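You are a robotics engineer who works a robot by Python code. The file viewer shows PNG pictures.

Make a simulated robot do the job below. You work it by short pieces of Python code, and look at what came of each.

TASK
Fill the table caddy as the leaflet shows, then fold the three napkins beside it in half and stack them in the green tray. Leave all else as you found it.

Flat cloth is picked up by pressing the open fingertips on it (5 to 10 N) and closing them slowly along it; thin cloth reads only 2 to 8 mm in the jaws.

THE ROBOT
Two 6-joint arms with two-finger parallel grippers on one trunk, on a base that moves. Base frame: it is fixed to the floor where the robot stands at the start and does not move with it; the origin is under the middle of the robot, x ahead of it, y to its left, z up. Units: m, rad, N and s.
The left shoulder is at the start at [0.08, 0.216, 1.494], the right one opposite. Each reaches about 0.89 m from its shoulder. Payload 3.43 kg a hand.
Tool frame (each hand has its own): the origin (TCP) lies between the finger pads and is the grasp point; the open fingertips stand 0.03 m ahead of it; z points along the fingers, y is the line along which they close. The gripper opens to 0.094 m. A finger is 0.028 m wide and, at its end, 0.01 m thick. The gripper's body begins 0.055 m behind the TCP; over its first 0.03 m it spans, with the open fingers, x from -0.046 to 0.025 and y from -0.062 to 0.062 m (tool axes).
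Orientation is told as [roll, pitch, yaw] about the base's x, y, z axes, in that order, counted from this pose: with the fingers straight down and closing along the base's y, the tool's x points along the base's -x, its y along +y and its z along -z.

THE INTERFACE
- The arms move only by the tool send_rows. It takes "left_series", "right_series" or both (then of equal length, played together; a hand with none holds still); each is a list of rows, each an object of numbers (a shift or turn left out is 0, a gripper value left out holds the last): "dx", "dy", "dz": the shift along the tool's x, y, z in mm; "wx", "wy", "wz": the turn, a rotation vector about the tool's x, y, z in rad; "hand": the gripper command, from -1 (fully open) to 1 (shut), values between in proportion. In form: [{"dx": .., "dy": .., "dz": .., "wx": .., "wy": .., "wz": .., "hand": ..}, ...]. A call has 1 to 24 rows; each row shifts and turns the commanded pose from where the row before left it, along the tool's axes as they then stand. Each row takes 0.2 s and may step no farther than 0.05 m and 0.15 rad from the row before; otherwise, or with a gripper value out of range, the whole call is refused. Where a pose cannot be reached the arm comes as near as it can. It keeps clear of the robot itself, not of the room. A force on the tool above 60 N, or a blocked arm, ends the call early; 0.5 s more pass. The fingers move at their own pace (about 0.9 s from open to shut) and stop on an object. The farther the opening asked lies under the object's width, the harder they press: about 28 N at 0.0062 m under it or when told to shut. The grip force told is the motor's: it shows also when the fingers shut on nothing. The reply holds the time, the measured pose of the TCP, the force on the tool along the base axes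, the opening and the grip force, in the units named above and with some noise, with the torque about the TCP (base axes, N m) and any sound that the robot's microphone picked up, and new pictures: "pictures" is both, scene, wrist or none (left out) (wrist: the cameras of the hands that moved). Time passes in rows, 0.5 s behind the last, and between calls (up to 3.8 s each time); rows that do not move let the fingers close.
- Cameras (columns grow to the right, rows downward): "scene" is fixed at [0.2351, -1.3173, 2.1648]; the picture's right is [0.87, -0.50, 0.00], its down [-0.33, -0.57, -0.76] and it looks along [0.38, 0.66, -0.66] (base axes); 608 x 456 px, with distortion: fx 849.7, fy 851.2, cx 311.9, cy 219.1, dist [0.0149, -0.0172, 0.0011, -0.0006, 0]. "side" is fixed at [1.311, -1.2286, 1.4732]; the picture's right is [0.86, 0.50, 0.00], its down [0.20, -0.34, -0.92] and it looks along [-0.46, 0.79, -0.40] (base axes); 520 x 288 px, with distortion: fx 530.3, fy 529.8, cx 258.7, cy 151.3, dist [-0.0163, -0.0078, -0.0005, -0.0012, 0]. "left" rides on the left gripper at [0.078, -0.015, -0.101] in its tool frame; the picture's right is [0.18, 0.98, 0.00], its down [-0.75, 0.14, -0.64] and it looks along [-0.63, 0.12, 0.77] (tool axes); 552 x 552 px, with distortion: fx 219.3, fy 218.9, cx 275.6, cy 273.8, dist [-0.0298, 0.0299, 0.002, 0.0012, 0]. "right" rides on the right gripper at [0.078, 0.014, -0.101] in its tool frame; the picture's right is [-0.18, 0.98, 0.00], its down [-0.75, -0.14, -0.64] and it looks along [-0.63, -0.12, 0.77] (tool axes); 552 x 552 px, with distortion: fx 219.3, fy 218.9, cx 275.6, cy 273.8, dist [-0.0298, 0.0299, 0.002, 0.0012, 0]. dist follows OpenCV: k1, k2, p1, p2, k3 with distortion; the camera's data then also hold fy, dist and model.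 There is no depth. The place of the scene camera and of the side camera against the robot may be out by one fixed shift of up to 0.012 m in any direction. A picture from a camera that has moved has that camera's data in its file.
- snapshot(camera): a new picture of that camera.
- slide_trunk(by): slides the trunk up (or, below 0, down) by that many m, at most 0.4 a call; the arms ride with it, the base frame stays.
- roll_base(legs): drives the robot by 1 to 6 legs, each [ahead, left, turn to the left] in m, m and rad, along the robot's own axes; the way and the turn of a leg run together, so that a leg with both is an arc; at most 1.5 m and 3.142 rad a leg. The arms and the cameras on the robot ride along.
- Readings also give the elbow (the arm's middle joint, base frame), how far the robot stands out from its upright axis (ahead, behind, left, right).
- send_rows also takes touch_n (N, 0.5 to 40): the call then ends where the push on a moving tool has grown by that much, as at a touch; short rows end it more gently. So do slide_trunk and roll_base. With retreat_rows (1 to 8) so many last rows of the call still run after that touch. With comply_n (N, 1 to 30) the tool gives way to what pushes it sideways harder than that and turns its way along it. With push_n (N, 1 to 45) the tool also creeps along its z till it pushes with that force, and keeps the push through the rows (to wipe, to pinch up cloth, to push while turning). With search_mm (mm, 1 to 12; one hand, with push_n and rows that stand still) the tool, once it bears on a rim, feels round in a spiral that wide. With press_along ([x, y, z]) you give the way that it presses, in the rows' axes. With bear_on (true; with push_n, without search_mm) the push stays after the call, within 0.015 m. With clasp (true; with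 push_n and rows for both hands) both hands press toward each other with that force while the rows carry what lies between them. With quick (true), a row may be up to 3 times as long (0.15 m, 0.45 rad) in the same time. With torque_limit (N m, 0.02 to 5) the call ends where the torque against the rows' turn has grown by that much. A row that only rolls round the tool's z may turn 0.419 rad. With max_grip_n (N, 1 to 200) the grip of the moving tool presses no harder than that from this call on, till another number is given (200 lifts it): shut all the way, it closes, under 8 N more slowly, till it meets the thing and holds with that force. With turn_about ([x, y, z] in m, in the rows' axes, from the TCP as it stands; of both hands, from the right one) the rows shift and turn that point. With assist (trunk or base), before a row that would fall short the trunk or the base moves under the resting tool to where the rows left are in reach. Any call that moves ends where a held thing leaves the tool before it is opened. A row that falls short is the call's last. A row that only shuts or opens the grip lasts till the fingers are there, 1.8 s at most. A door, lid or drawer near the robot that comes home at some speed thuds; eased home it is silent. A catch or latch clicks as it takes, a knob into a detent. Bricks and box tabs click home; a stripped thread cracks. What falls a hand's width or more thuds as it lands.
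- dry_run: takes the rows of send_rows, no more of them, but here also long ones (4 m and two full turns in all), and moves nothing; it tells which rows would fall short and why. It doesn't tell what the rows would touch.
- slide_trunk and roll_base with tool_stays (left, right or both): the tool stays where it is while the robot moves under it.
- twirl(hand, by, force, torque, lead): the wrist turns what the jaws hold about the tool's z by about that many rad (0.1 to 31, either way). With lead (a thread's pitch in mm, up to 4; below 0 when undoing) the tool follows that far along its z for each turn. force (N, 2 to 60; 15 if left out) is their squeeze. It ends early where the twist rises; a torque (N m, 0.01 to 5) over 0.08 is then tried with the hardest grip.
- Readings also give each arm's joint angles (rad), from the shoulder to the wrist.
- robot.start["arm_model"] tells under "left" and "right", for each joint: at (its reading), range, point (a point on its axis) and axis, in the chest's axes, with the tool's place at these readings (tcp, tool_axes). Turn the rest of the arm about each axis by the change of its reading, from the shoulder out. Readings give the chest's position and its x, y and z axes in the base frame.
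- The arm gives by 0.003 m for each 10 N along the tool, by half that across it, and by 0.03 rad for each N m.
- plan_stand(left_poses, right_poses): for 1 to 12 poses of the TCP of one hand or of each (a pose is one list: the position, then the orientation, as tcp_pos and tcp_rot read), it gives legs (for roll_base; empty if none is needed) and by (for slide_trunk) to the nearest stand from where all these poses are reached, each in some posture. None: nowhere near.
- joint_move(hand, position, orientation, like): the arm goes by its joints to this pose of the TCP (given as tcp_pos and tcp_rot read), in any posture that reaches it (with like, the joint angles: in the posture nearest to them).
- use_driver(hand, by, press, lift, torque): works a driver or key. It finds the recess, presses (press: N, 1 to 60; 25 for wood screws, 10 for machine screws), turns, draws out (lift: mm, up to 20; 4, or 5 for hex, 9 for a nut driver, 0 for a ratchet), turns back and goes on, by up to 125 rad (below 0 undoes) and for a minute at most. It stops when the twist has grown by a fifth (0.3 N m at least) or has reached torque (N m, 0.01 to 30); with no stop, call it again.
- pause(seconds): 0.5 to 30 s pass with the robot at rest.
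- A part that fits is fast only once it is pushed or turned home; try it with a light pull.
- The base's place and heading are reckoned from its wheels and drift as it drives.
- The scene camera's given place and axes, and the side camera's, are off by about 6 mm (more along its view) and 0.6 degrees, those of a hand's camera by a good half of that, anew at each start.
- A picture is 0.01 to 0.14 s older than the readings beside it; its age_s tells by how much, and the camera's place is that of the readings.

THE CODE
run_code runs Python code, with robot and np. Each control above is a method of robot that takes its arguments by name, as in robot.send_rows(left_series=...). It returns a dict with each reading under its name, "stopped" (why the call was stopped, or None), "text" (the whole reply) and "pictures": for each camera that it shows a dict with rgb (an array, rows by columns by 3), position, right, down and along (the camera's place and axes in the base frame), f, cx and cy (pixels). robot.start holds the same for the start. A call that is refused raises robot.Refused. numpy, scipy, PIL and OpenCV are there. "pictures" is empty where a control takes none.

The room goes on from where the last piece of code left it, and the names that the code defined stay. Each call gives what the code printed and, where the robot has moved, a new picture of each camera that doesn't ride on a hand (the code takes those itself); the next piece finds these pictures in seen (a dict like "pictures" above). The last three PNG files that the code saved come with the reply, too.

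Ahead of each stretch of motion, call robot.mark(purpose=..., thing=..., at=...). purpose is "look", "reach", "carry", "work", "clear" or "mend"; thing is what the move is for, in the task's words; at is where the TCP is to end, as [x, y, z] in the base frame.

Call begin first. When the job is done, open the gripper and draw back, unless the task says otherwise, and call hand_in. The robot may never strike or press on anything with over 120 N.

Request:
begin()

```text
The code runs in /workdir/runs/start0.
time_s: 0.0
left_tcp_pos: [0.4921, 0.0754, 1.0482]
left_tcp_rot: [0.0, 0.003, -0.002]
left_contact_force: [0.0, 0.0, 0.0]
left_moment: [0.0, 0.0, 0.0]
left_gripper_width: 0.0941
left_grip_force: 0.1
left_joint angles: [-0.328, 0.267, 0.0, 1.733, 0.0, -2.004, 0.326]
left_elbow: [0.205, 0.173, 1.155]
right_tcp_pos: [0.4569, -0.4182, 1.0482]
right_tcp_rot: [0.0, 0.0, 0.0]
right_contact_force: [0.0, 0.0, 0.0]
right_moment: [0.0, 0.0, 0.0]
right_gripper_width: 0.0941
right_grip_force: 0.1
right_joint angles: [0.494, 0.248, 0.0, 1.763, 0.0, -2.011, -0.494]
right_elbow: [0.19, -0.275, 1.152]
trunk travel left (down, up): [-0.826, 0.014]
robot x, y, heading: [-0.0007, -0.0037, -0.001]
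stands out: [0.54, 0.33, 0.3, 0.48]
chest position: [0.0003, -0.0001, 1.4941]
chest axes: [[1.0, 0.0, -0.0002], [0.0, 1.0, 0.0001], [0.0002, -0.0001, 1.0]]
at 0 s; pictures: scene, side
```

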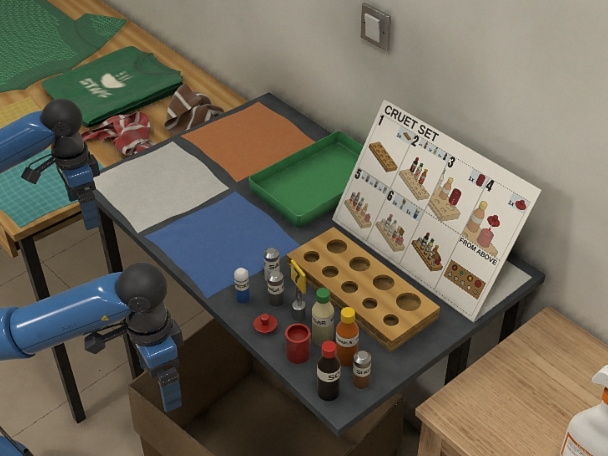

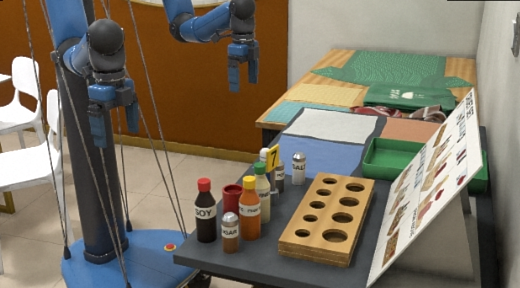

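```python
import numpy as np, cv2, json
from PIL import Image
print(robot.start.keys())
print(robot.start['arm_model'])
P={}
for c in ['scene','side','left','right']:
    r=robot.snapshot(camera=c)
    P[c]=r['pictures'][c]
    print(c,{k:v for k,v in P[c].items() if k!='rgb'})
def sv(name,img,box=None,s=1):
    im=Image.fromarray(img)
    if box: im=im.crop(box)
    if s!=1: im=im.resize((int(im.width*s),int(im.height*s)),Image.LANCZOS)
    im.save(name)
sv('a.png',P['scene']['rgb'],(320,90,560,330),4)
sv('b.png',P['left']['rgb'],None,2)
sv('c.png',P['right']['rgb'],None,2)
```

```text
dict_keys(['stopped', 'text', 'time_s', 'left_tcp_pos', 'left_tcp_rot', 'left_contact_force', 'left_moment', 'left_gripper_width', 'left_grip_force', 'left_joint angles', 'left_elbow', 'right_tcp_pos', 'right_tcp_rot', 'right_contact_force', 'right_moment', 'right_gripper_width', 'right_grip_force', 'right_joint angles', 'right_elbow', 'trunk travel left (down, up)', 'robot x, y, heading', 'stands out', 'chest position', 'chest axes', 'pictures', 'arm_model'])
{'left': {'at': [-0.3276, 0.26773, 0.0, 1.73381, 0.0007, -2.00416, 0.32707], 'range': [[-1.8675, 1.8675], [-1.15192, 2.16421], [0.0, 0.0], [0.03491, 2.56563], [-2.86234, 2.86234], [-2.00713, 2.00713], [-3.00197, 3.00197]], 'point': [[0.0797, 0.2157, 0.1021], [0.0797, 0.2157, 0.0002], [0.1069, 0.2065, -0.1046], [0.2043, 0.1734, -0.3395], [0.3064, 0.1387, -0.3307], [0.4921, 0.0755, -0.2405], [0.492, 0.0756, -0.3105]], 'axis': [[-0.0002, 0.0001, 1.0], [-0.3218, -0.9468, 0.0], [0.0, 0.0, 0.0], [-0.3218, -0.9468, 0.0], [-0.8602, 0.2924, -0.4177], [-0.3221, -0.9467, 0.0006], [0.0024, -0.0002, 1.0]], 'slides': [False, False, False, False, False, False, False], 'tcp': [0.4916, 0.0756, -0.4455], 'tool_axes': [[-1.0, 0.0009, 0.0024], [0.0009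, 1.0, 0.0002], [-0.0024, 0.0002, -1.0]]}, 'right': {'at': [0.49323, 0.24714, 0.0, 1.76313, -0.00017, -2.0101, -0.49306], 'range': [[-1.8675, 1.8675], [-1.15192, 2.16421], [0.0, 0.0], [0.03491, 2.56563], [-2.86234, 2.86234], [-2.00713, 2.00713], [-3.00197, 3.00197]], 'point': [[0.0797, -0.2155, 0.1021], [0.0797, -0.2155, 0.0002], [0.1031, -0.2281, -0.1052], [0.1894, -0.2745, -0.3421], [0.2843, -0.3255, -0.3323], [0.4564, -0.418, -0.2404], [0.4565, -0.418, -0.3104]], 'axis': [[0.0002, -0.0001, -1.0], [-0.4734, -0.8808, 0.0], [0.0, 0.0, 0.0], [-0.4734, -0.8808, 0.0], [0.7971, -0.4284, 0.4256], [-0.4735, -0.8808, 0.0001], [0.0003, -0.0002, -1.0]], 'slides': [False, False, False, False, False, False, False], 'tcp': [0.4565, -0.4181, -0.4454], 'tool_axes': [[-1.0, 0.0002, -0.0003], [0.0002, 1.0, -0.0002], [0.0003, -0.0002, -1.0]]}}
scene {'position': array([ 0.2351, -1.3173,  2.1648]), 'right': array([ 0.8677, -0.4971,  0.    ]), 'down': array([-0.3259, -0.5689, -0.7551]), 'along': array([ 0.3754,  0.6552, -0.6556]), 'f': 849.7, 'cx': 311.9, 'cy': 219.1, 'fy': 851.2, 'dist': array([ 0.0149, -0.0172,  0.0011, -0.0006,  0.    ]), 'model': 'radial', 'age_s': 0.091}
side {'position': array([ 1.311 , -1.2286,  1.4732]), 'right': array([0.8639, 0.5036, 0.    ]), 'down': array([ 0.2011, -0.345 , -0.9168]), 'along': array([-0.4617,  0.7921, -0.3993]), 'f': 530.3, 'cx': 258.7, 'cy': 151.3, 'fy': 529.8, 'dist': array([-0.0163, -0.0078, -0.0005, -0.0012,  0.    ]), 'model': 'radial', 'age_s': 0.084}
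left {'position': array([0.414 , 0.0608, 1.15  ]), 'right': array([-0.1845,  0.9829,  0.0025]), 'down': array([0.7552, 0.1401, 0.6404]), 'along': array([ 0.629 ,  0.12  , -0.7681]), 'f': 219.3, 'cx': 275.6, 'cy': 273.8, 'fy': 218.9, 'dist': array([-0.0298,  0.0299,  0.002 ,  0.0012,  0.    ]), 'model': 'radial', 'age_s': 0.108}
right {'position': array([ 0.3786, -0.4034,  1.1496]), 'right': array([0.1832, 0.9831, 0.0016]), 'down': array([ 0.7536, -0.1414,  0.642 ]), 'along': array([ 0.6313, -0.1164, -0.7667]), 'f': 219.3, 'cx': 275.6, 'cy': 273.8, 'fy': 218.9, 'dist': array([-0.0298,  0.0299,  0.002 ,  0.0012,  0.    ]), 'model': 'radial', 'age_s': 0.085}
at 0 s; pictures: a.png, b.png, c.png
```

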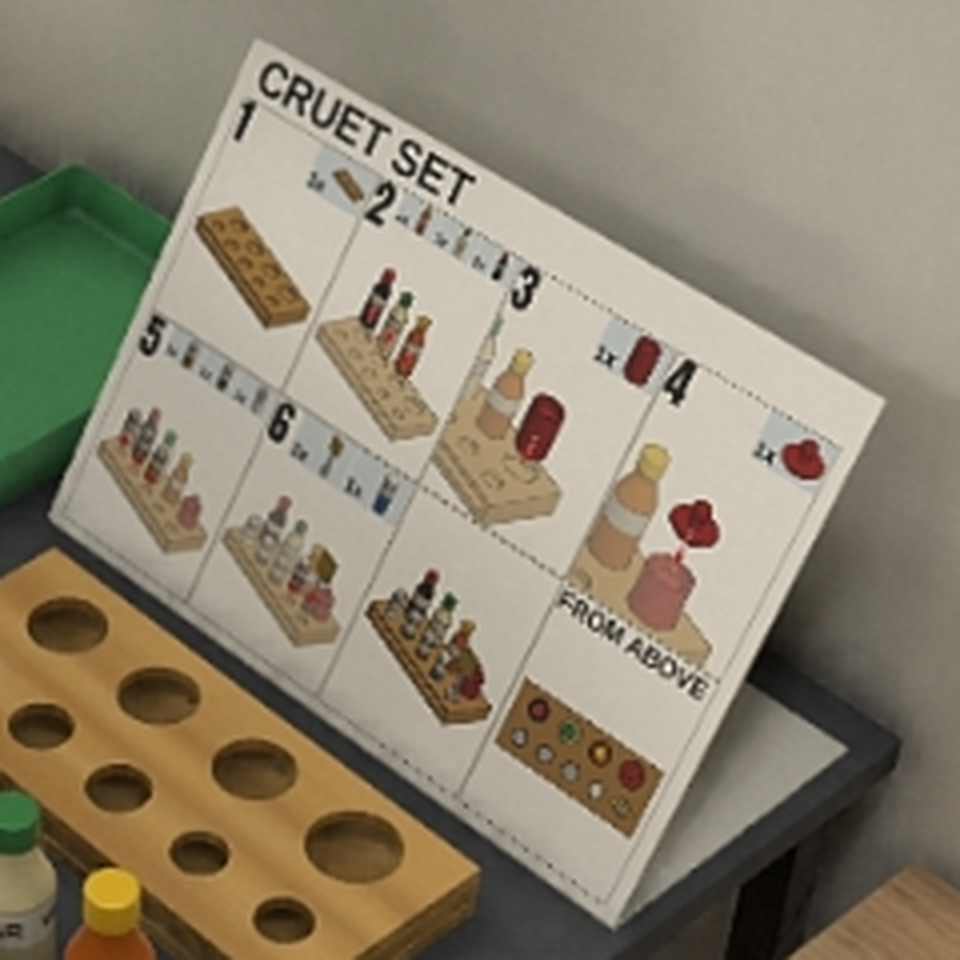

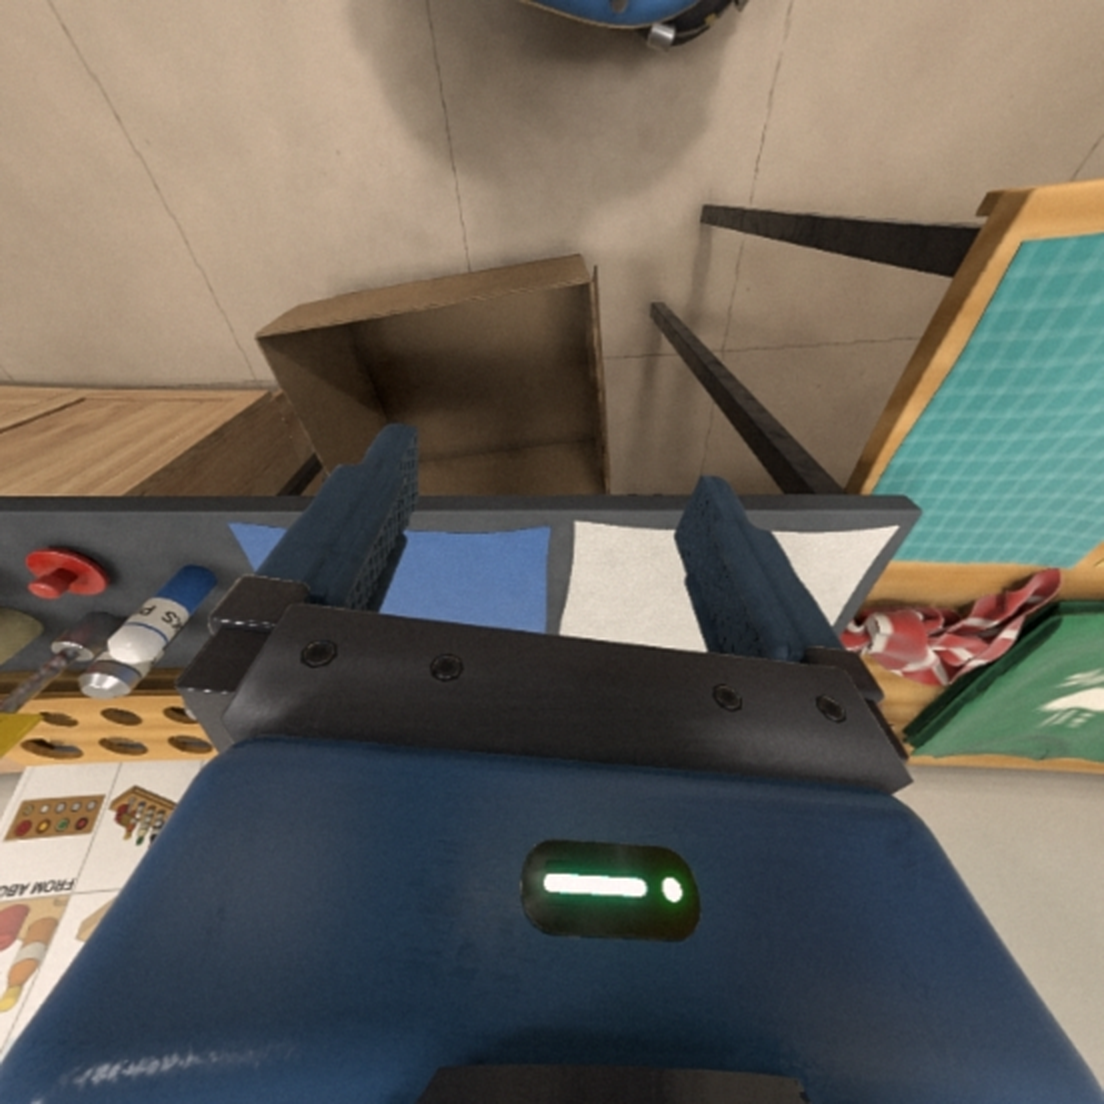

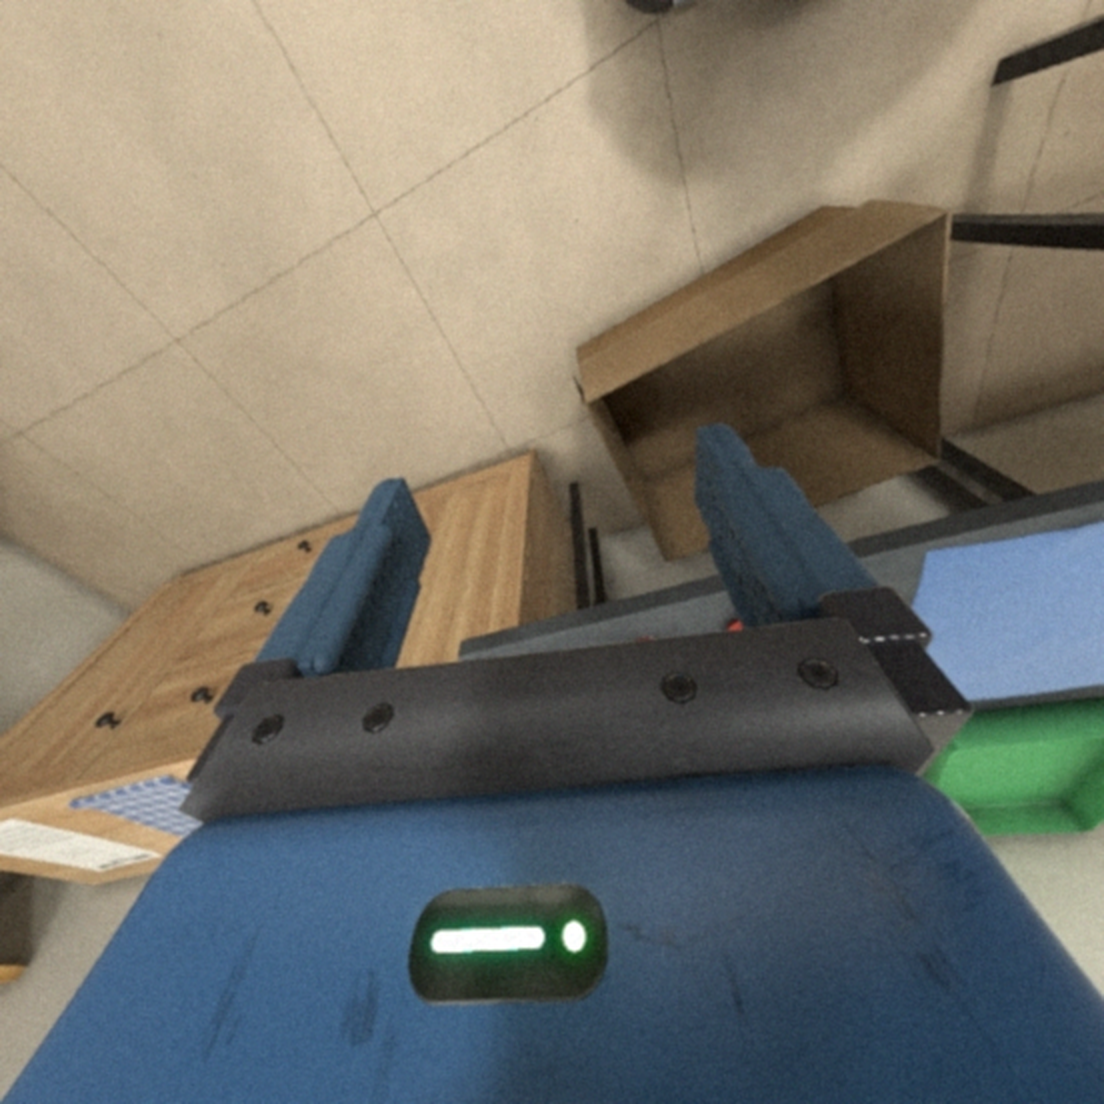

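```python
def avg(c,n=8):
    L=[robot.snapshot(camera=c)['pictures'][c] for i in range(n)]
    p=dict(L[-1]); p['rgb']=np.clip(np.mean([l['rgb'].astype(float) for l in L],0)+.5,0,255).astype(np.uint8)
    return p
S0=avg('scene',12); D0=avg('side',12); L0=avg('left',4); R0=avg('right',4)
sv('a.png',S0['rgb'],(215,215,455,425),5)
sv('b.png',D0['rgb'],(170,125,400,288),5)
sv('c.png',S0['rgb'],(70,70,390,320),4)
```

```text
at 0 s; pictures: a.png, b.png, c.png
```

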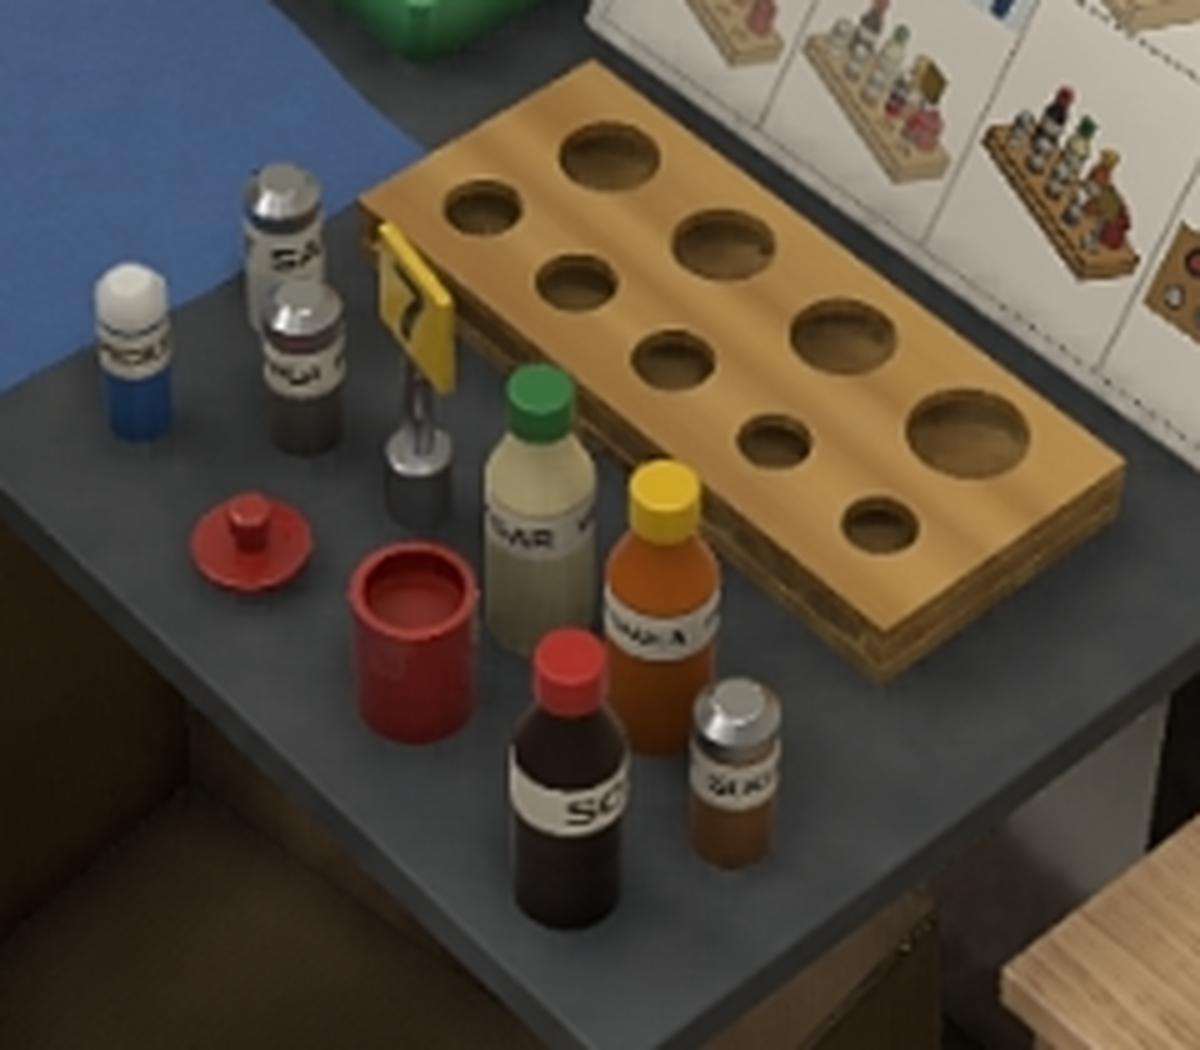

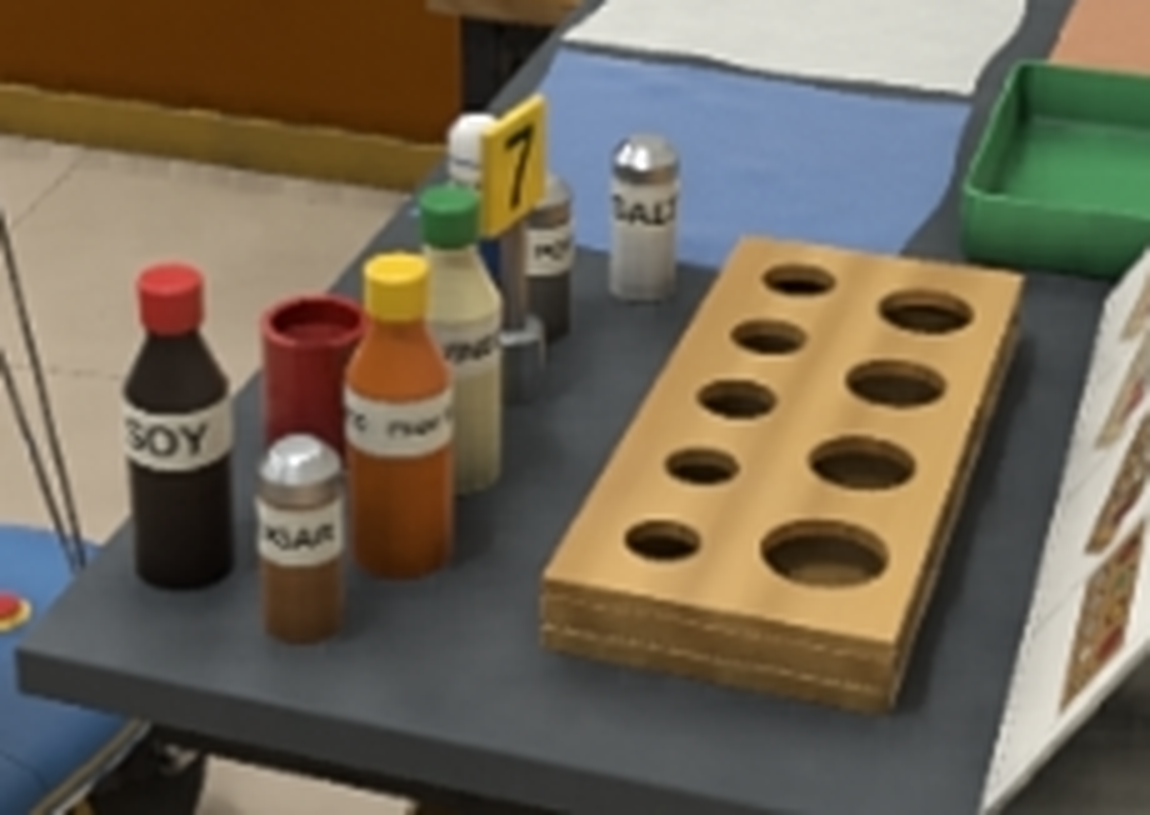

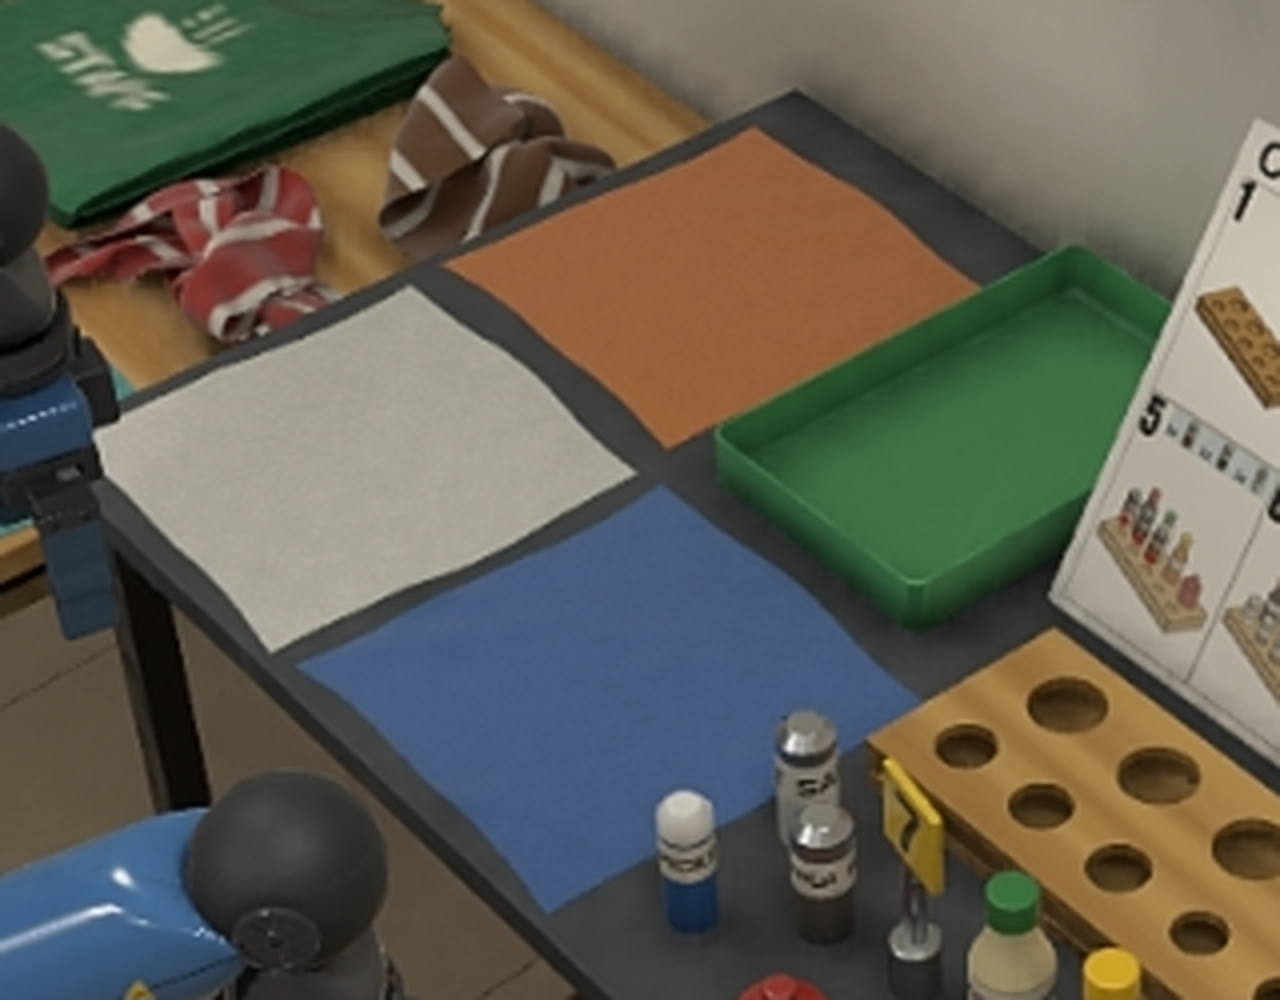

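```python
def Kd(p): return np.array([[p['f'],0,p['cx']],[0,p['fy'],p['cy']],[0,0,1.]]), np.array(p['dist'],float)
def ray(p,u,v):
    K,d=Kd(p)
    n=cv2.undistortPointsIter(np.array([[[u,v]]],float),K,d,None,None,(3,50,1e-9))[0,0]
    r=n[0]*np.array(p['right'])+n[1]*np.array(p['down'])+np.array(p['along'])
    return np.array(p['position']), r/np.linalg.norm(r)
def onz(p,u,v,z):
    o,r=ray(p,u,v); return o+r*(z-o[2])/r[2]
def proj(p,X):
    X=np.atleast_2d(np.array(X,float))-p['position']
    c=np.stack([X@p['right'],X@p['down'],X@p['along']],-1)
    K,d=Kd(p)
    return cv2.projectPoints(c.reshape(-1,1,3),np.zeros(3),np.zeros(3),K,d)[0].reshape(-1,2)
def tri(*obs):
    A=np.zeros((3,3));b=np.zeros(3);rs=[]
    for p,u,v in obs:
        o,r=ray(p,u,v);M=np.eye(3)-np.outer(r,r);A+=M;b+=M@o;rs.append((o,M))
    X=np.linalg.solve(A,b)
    return X,[round(float(np.linalg.norm(M@(X-o))),4) for o,M in rs]
def cp(box,s,x,y): return (box[0]+(x+.5)/s-.5, box[1]+(y+.5)/s-.5)
src=np.float32([cp((320,90),4,*q) for q in [(254,38),(886,402),(618,928),(48,516)]])
W,H=1500,1060
M=cv2.getPerspectiveTransform(src,np.float32([(0,0),(W,0),(W,H),(0,H)]))
im=cv2.warpPerspective(S0['rgb'],M,(W,H),flags=cv2.INTER_LANCZOS4)
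sv('a.png',im)
sv('b.png',S0['rgb'],(340,160,450,260),10)
sv('c.png',L0['rgb'],(0,260,130,530),5)
```

```text
at 0 s; pictures: a.png, b.png, c.png
```

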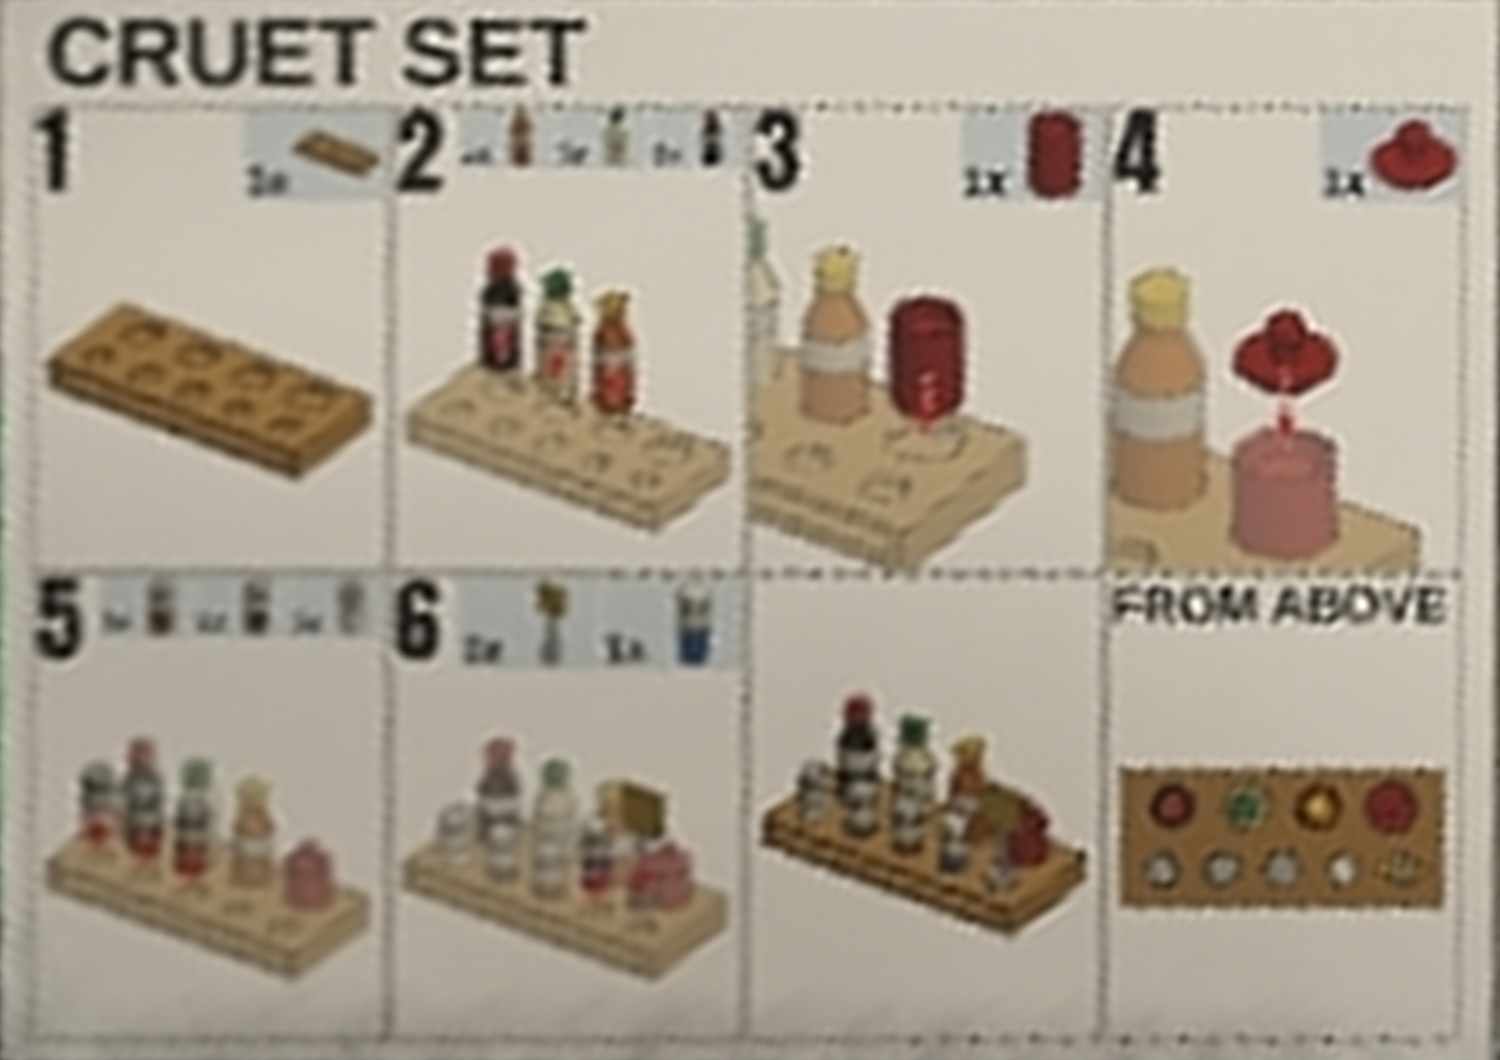

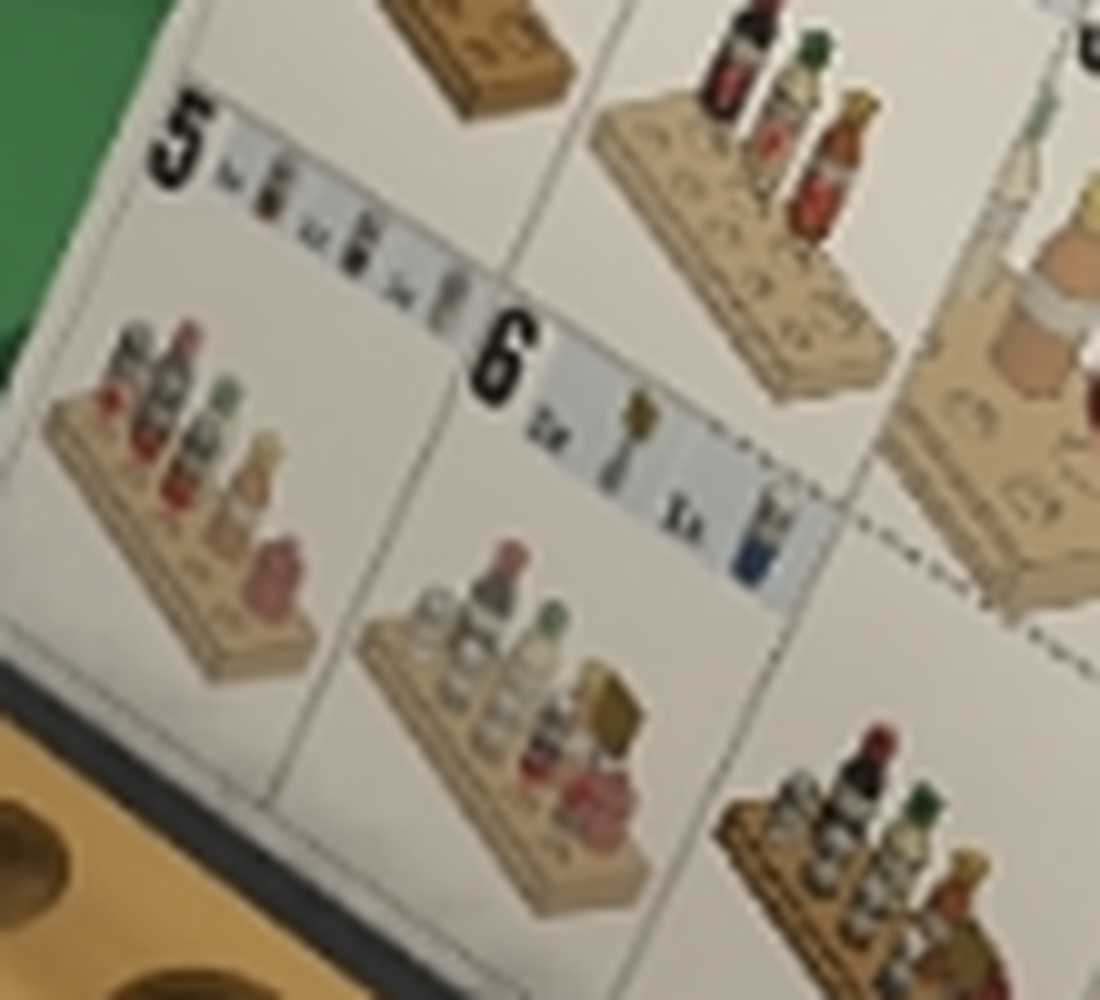

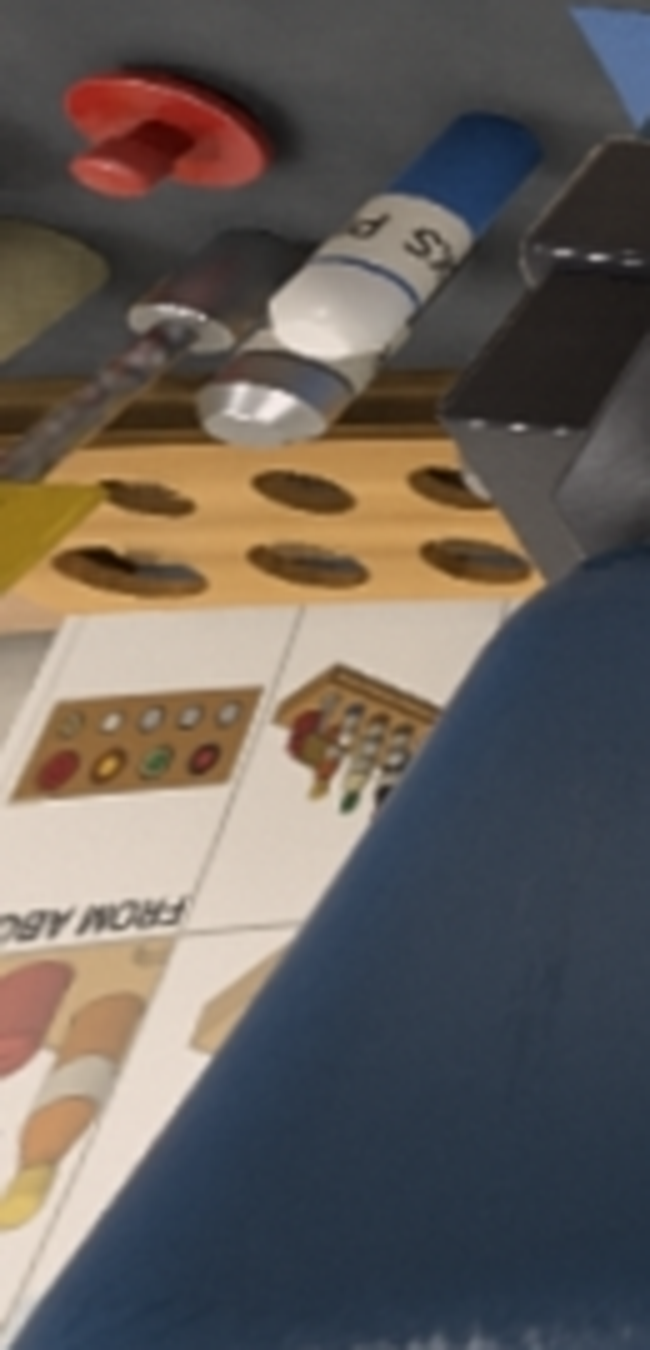

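```python
sa=lambda x,y:(S0,*cp((215,215),5,x,y))
sb=lambda x,y:(D0,*cp((170,125),5,x,y))
sc=lambda x,y:(S0,*cp((70,70),4,x,y))
pts={'A':((594,60),(1024,273)),'B':((361,199),(744,236)),'C':((884,630),(544,577)),'D':((1126,462),(895,640)),'Cb':((882,682),(543,643)),
'b1':((609,156),(925,311)),'b2':((723,244),(895,383)),'b3':((843,336),(862,463)),'b4':((968,434),(824,552)),
'f1':((483,207),(799,280)),'f2':((576,282),(768,337)),'f3':((673,360),(736,398)),'f4':((774,441),(702,466)),'f5':((880,524),(662,540)),
'soy':((571,655),(171,277)),'chili':((665,485),(397,267)),'vin':((541,388),(449,197)),'sugar':((738,698),(302,446)),'salt':((283,180),(645,143)),'pot':((413,590),(314,318)),'picks':((131,275),(474,122))}
for k,(a,b) in pts.items():
    X,e=tri(sa(*a),sb(*b)); print(k,X.round(4),e)
print(tri((S0,338.5,431.5),(D0,*cp((170,125),5,17,650))))
sv('a.png',S0['rgb'],None,2.5)
sv('b.png',D0['rgb'],None,3)
```

```text
A [ 0.9808 -0.1115  0.9097] [0.0022, 0.0022]
B [ 0.8478 -0.1391  0.909 ] [0.0027, 0.0027]
C [ 0.9067 -0.454   0.9092] [0.0041, 0.0041]
D [ 1.0404 -0.4284  0.91  ] [0.0033, 0.0033]
Cb [ 0.9073 -0.4551  0.8795] [0.004, 0.004]
b1 [ 0.9537 -0.1695  0.9091] [0.0032, 0.0032]
b2 [ 0.9671 -0.241   0.9092] [0.0035, 0.0035]
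b3 [ 0.9808 -0.3127  0.9095] [0.0038, 0.0038]
b4 [ 0.9939 -0.3845  0.9098] [0.0037, 0.0037]
f1 [ 0.8904 -0.17    0.9092] [0.003, 0.003]
f2 [ 0.9013 -0.2298  0.9094] [0.0035, 0.0035]
f3 [ 0.9125 -0.2893  0.9096] [0.0035, 0.0035]
f4 [ 0.924  -0.3484  0.9093] [0.0036, 0.0036]
f5 [ 0.9352 -0.4084  0.9102] [0.0042, 0.0042]
soy [ 0.7511 -0.477   1.0091] [0.0035, 0.0035]
chili [ 0.8225 -0.4241  1.0087] [0.0036, 0.0036]
vin [ 0.8079 -0.3586  1.0092] [0.0031, 0.0031]
sugar [ 0.8171 -0.4868  0.9571] [0.0033, 0.0033]
salt [ 0.8016 -0.158   0.9563] [0.0032, 0.0032]
pot [ 0.7462 -0.3692  0.9409] [0.0031, 0.0031]
picks [ 0.7201 -0.1815  0.9594] [0.0043, 0.0043]
(array([ 0.7262902 , -0.55695417,  0.87229145]), [0.0022, 0.0022])
at 0 s; pictures: a.png, b.png
```

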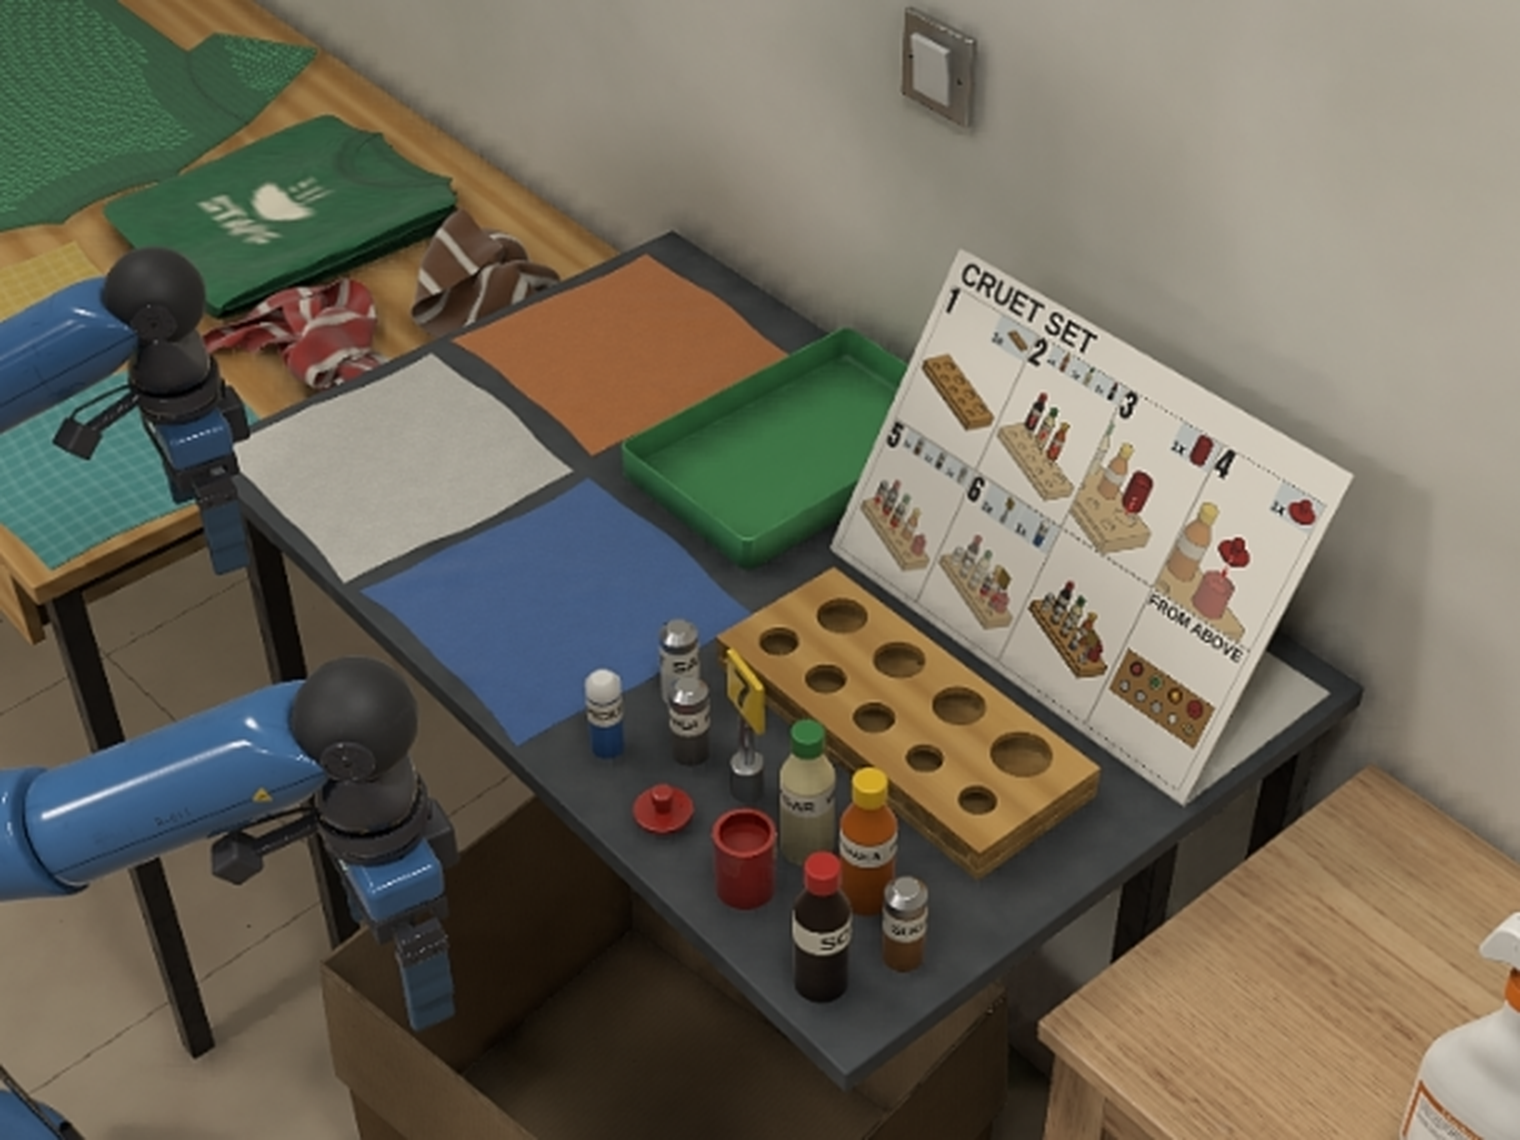

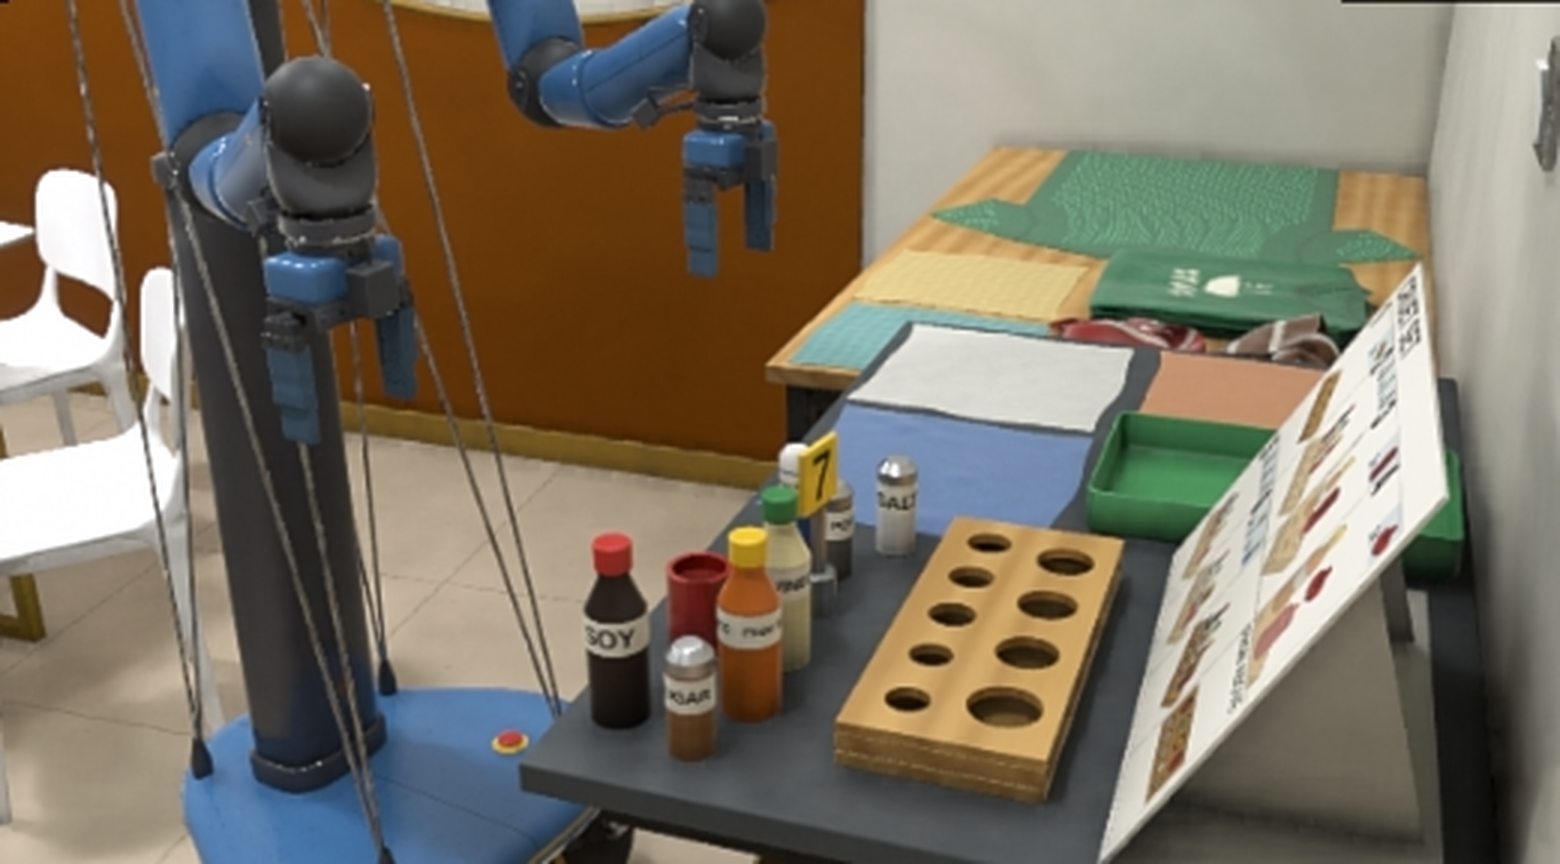

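```python
def ortho(p,z,x0,x1,y0,y1,res=0.001,grid=0.1):
    xs=np.arange(x1,x0,-res); ys=np.arange(y1,y0,-res)
    XX,YY=np.meshgrid(xs,ys,indexing='ij')
    Pw=np.stack([XX.ravel(),YY.ravel(),np.full(XX.size,z)],-1)
    X=Pw-p['position']; c=np.stack([X@p['right'],X@p['down'],X@p['along']],-1)
    ok=c[:,2]>0.01
    x=c[:,0]/c[:,2];y=c[:,1]/c[:,2];r2=x*x+y*y;k1,k2,p1,p2,k3=p['dist']
    f=1+k1*r2+k2*r2*r2
    u=p['f']*(x*f+2*p1*x*y+p2*(r2+2*x*x))+p['cx']; v=p['fy']*(y*f+p1*(r2+2*y*y)+2*p2*x*y)+p['cy']
    u[~ok]=-5
    im=cv2.remap(p['rgb'],u.reshape(XX.shape).astype(np.float32),v.reshape(XX.shape).astype(np.float32),cv2.INTER_CUBIC)
    if grid:
        for g in np.arange(np.ceil(x0/grid)*grid,x1,grid):
            r=int(round((x1-g)/res)); im[r:r+1,::3]=(255,255,0); cv2.putText(im,'%.2f'%g,(2,r-2),0,0.45,(255,255,0),1)
        for g in np.arange(np.ceil(y0/grid)*grid,y1,grid):
            r=int(round((y1-g)/res)); im[::3,r:r+1]=(255,255,0); cv2.putText(im,'%.2f'%g,(r+2,12),0,0.45,(255,255,0),1)
    return im
sv('a.png',ortho(S0,0.878,0.45,1.35,-0.65,0.55,0.0008))
sv('b.png',ortho(L0,0.0,-0.1,1.2,-0.8,0.9,0.0015))
# box top corners
l=lambda x,y:(L0,*cp((0,0),2,x,y)); r_=lambda x,y:(R0,*cp((0,0),2,x,y)); s25=lambda x,y:(S0,*cp((0,0),2.5,x,y))
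print('box front-right top',tri(l(258,337),r_(586,402),s25(322,962)))
print('box front-left top',tri(l(592,281),r_(948,213)))
print('box front-left bottom',onz(*l(582,255),0),'fr bottom',onz(*r_(578,349),0))
print('base front',onz(*l(640,30),0.1), 'leg',onz(*l(657,305),0),onz(*l(703,213),0))
print(tri(l(920,512),(D0,*cp((0,0),3,908,320))))
print('leaflet',tri(s25(960,250),(D0,*cp((0,0),3,1421,263))),tri(s25(1353,476),(D0,*cp((0,0),3,1448,497))),tri(s25(832,548),(D0,*cp((0,0),3,1176,548))))
print('tray',tri(s25(625,442),(D0,*cp((0,0),3,1122,412))),tri(s25(745,540),(D0,*cp((0,0),3,1090,489))))
```

```text
box front-right top (array([ 0.51075001, -0.26117596,  0.77672532]), [0.1084, 0.1401, 0.085])
box front-left top (array([0.51715669, 0.145499  , 0.35547815]), [0.0032, 0.0032])
box front-left bottom [0.51435771 0.14996659 0.        ] fr bottom [ 0.70041737 -0.39528046  0.        ]
base front [0.21226435 0.16434435 0.1       ] leg [0.57817539 0.34558639 0.        ] [0.39673425 0.38209167 0.        ]
(array([0.5522889 , 0.37629659, 0.87457732]), [0.0007, 0.0007])
leaflet (array([ 1.15550483, -0.02697477,  1.1404932 ]), [0.0008, 0.0008]) (array([ 1.24085504, -0.44047865,  1.14035886]), [0.0025, 0.0025]) (array([ 1.00887495, -0.06187596,  0.88514972]), [0.0004, 0.0004])
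tray (array([0.8951916 , 0.13274047, 0.91666414]), [0.0035, 0.0035]) (array([ 0.92742303, -0.04400517,  0.91389486]), [0.0023, 0.0023])
at 0 s; pictures: a.png, b.png
```

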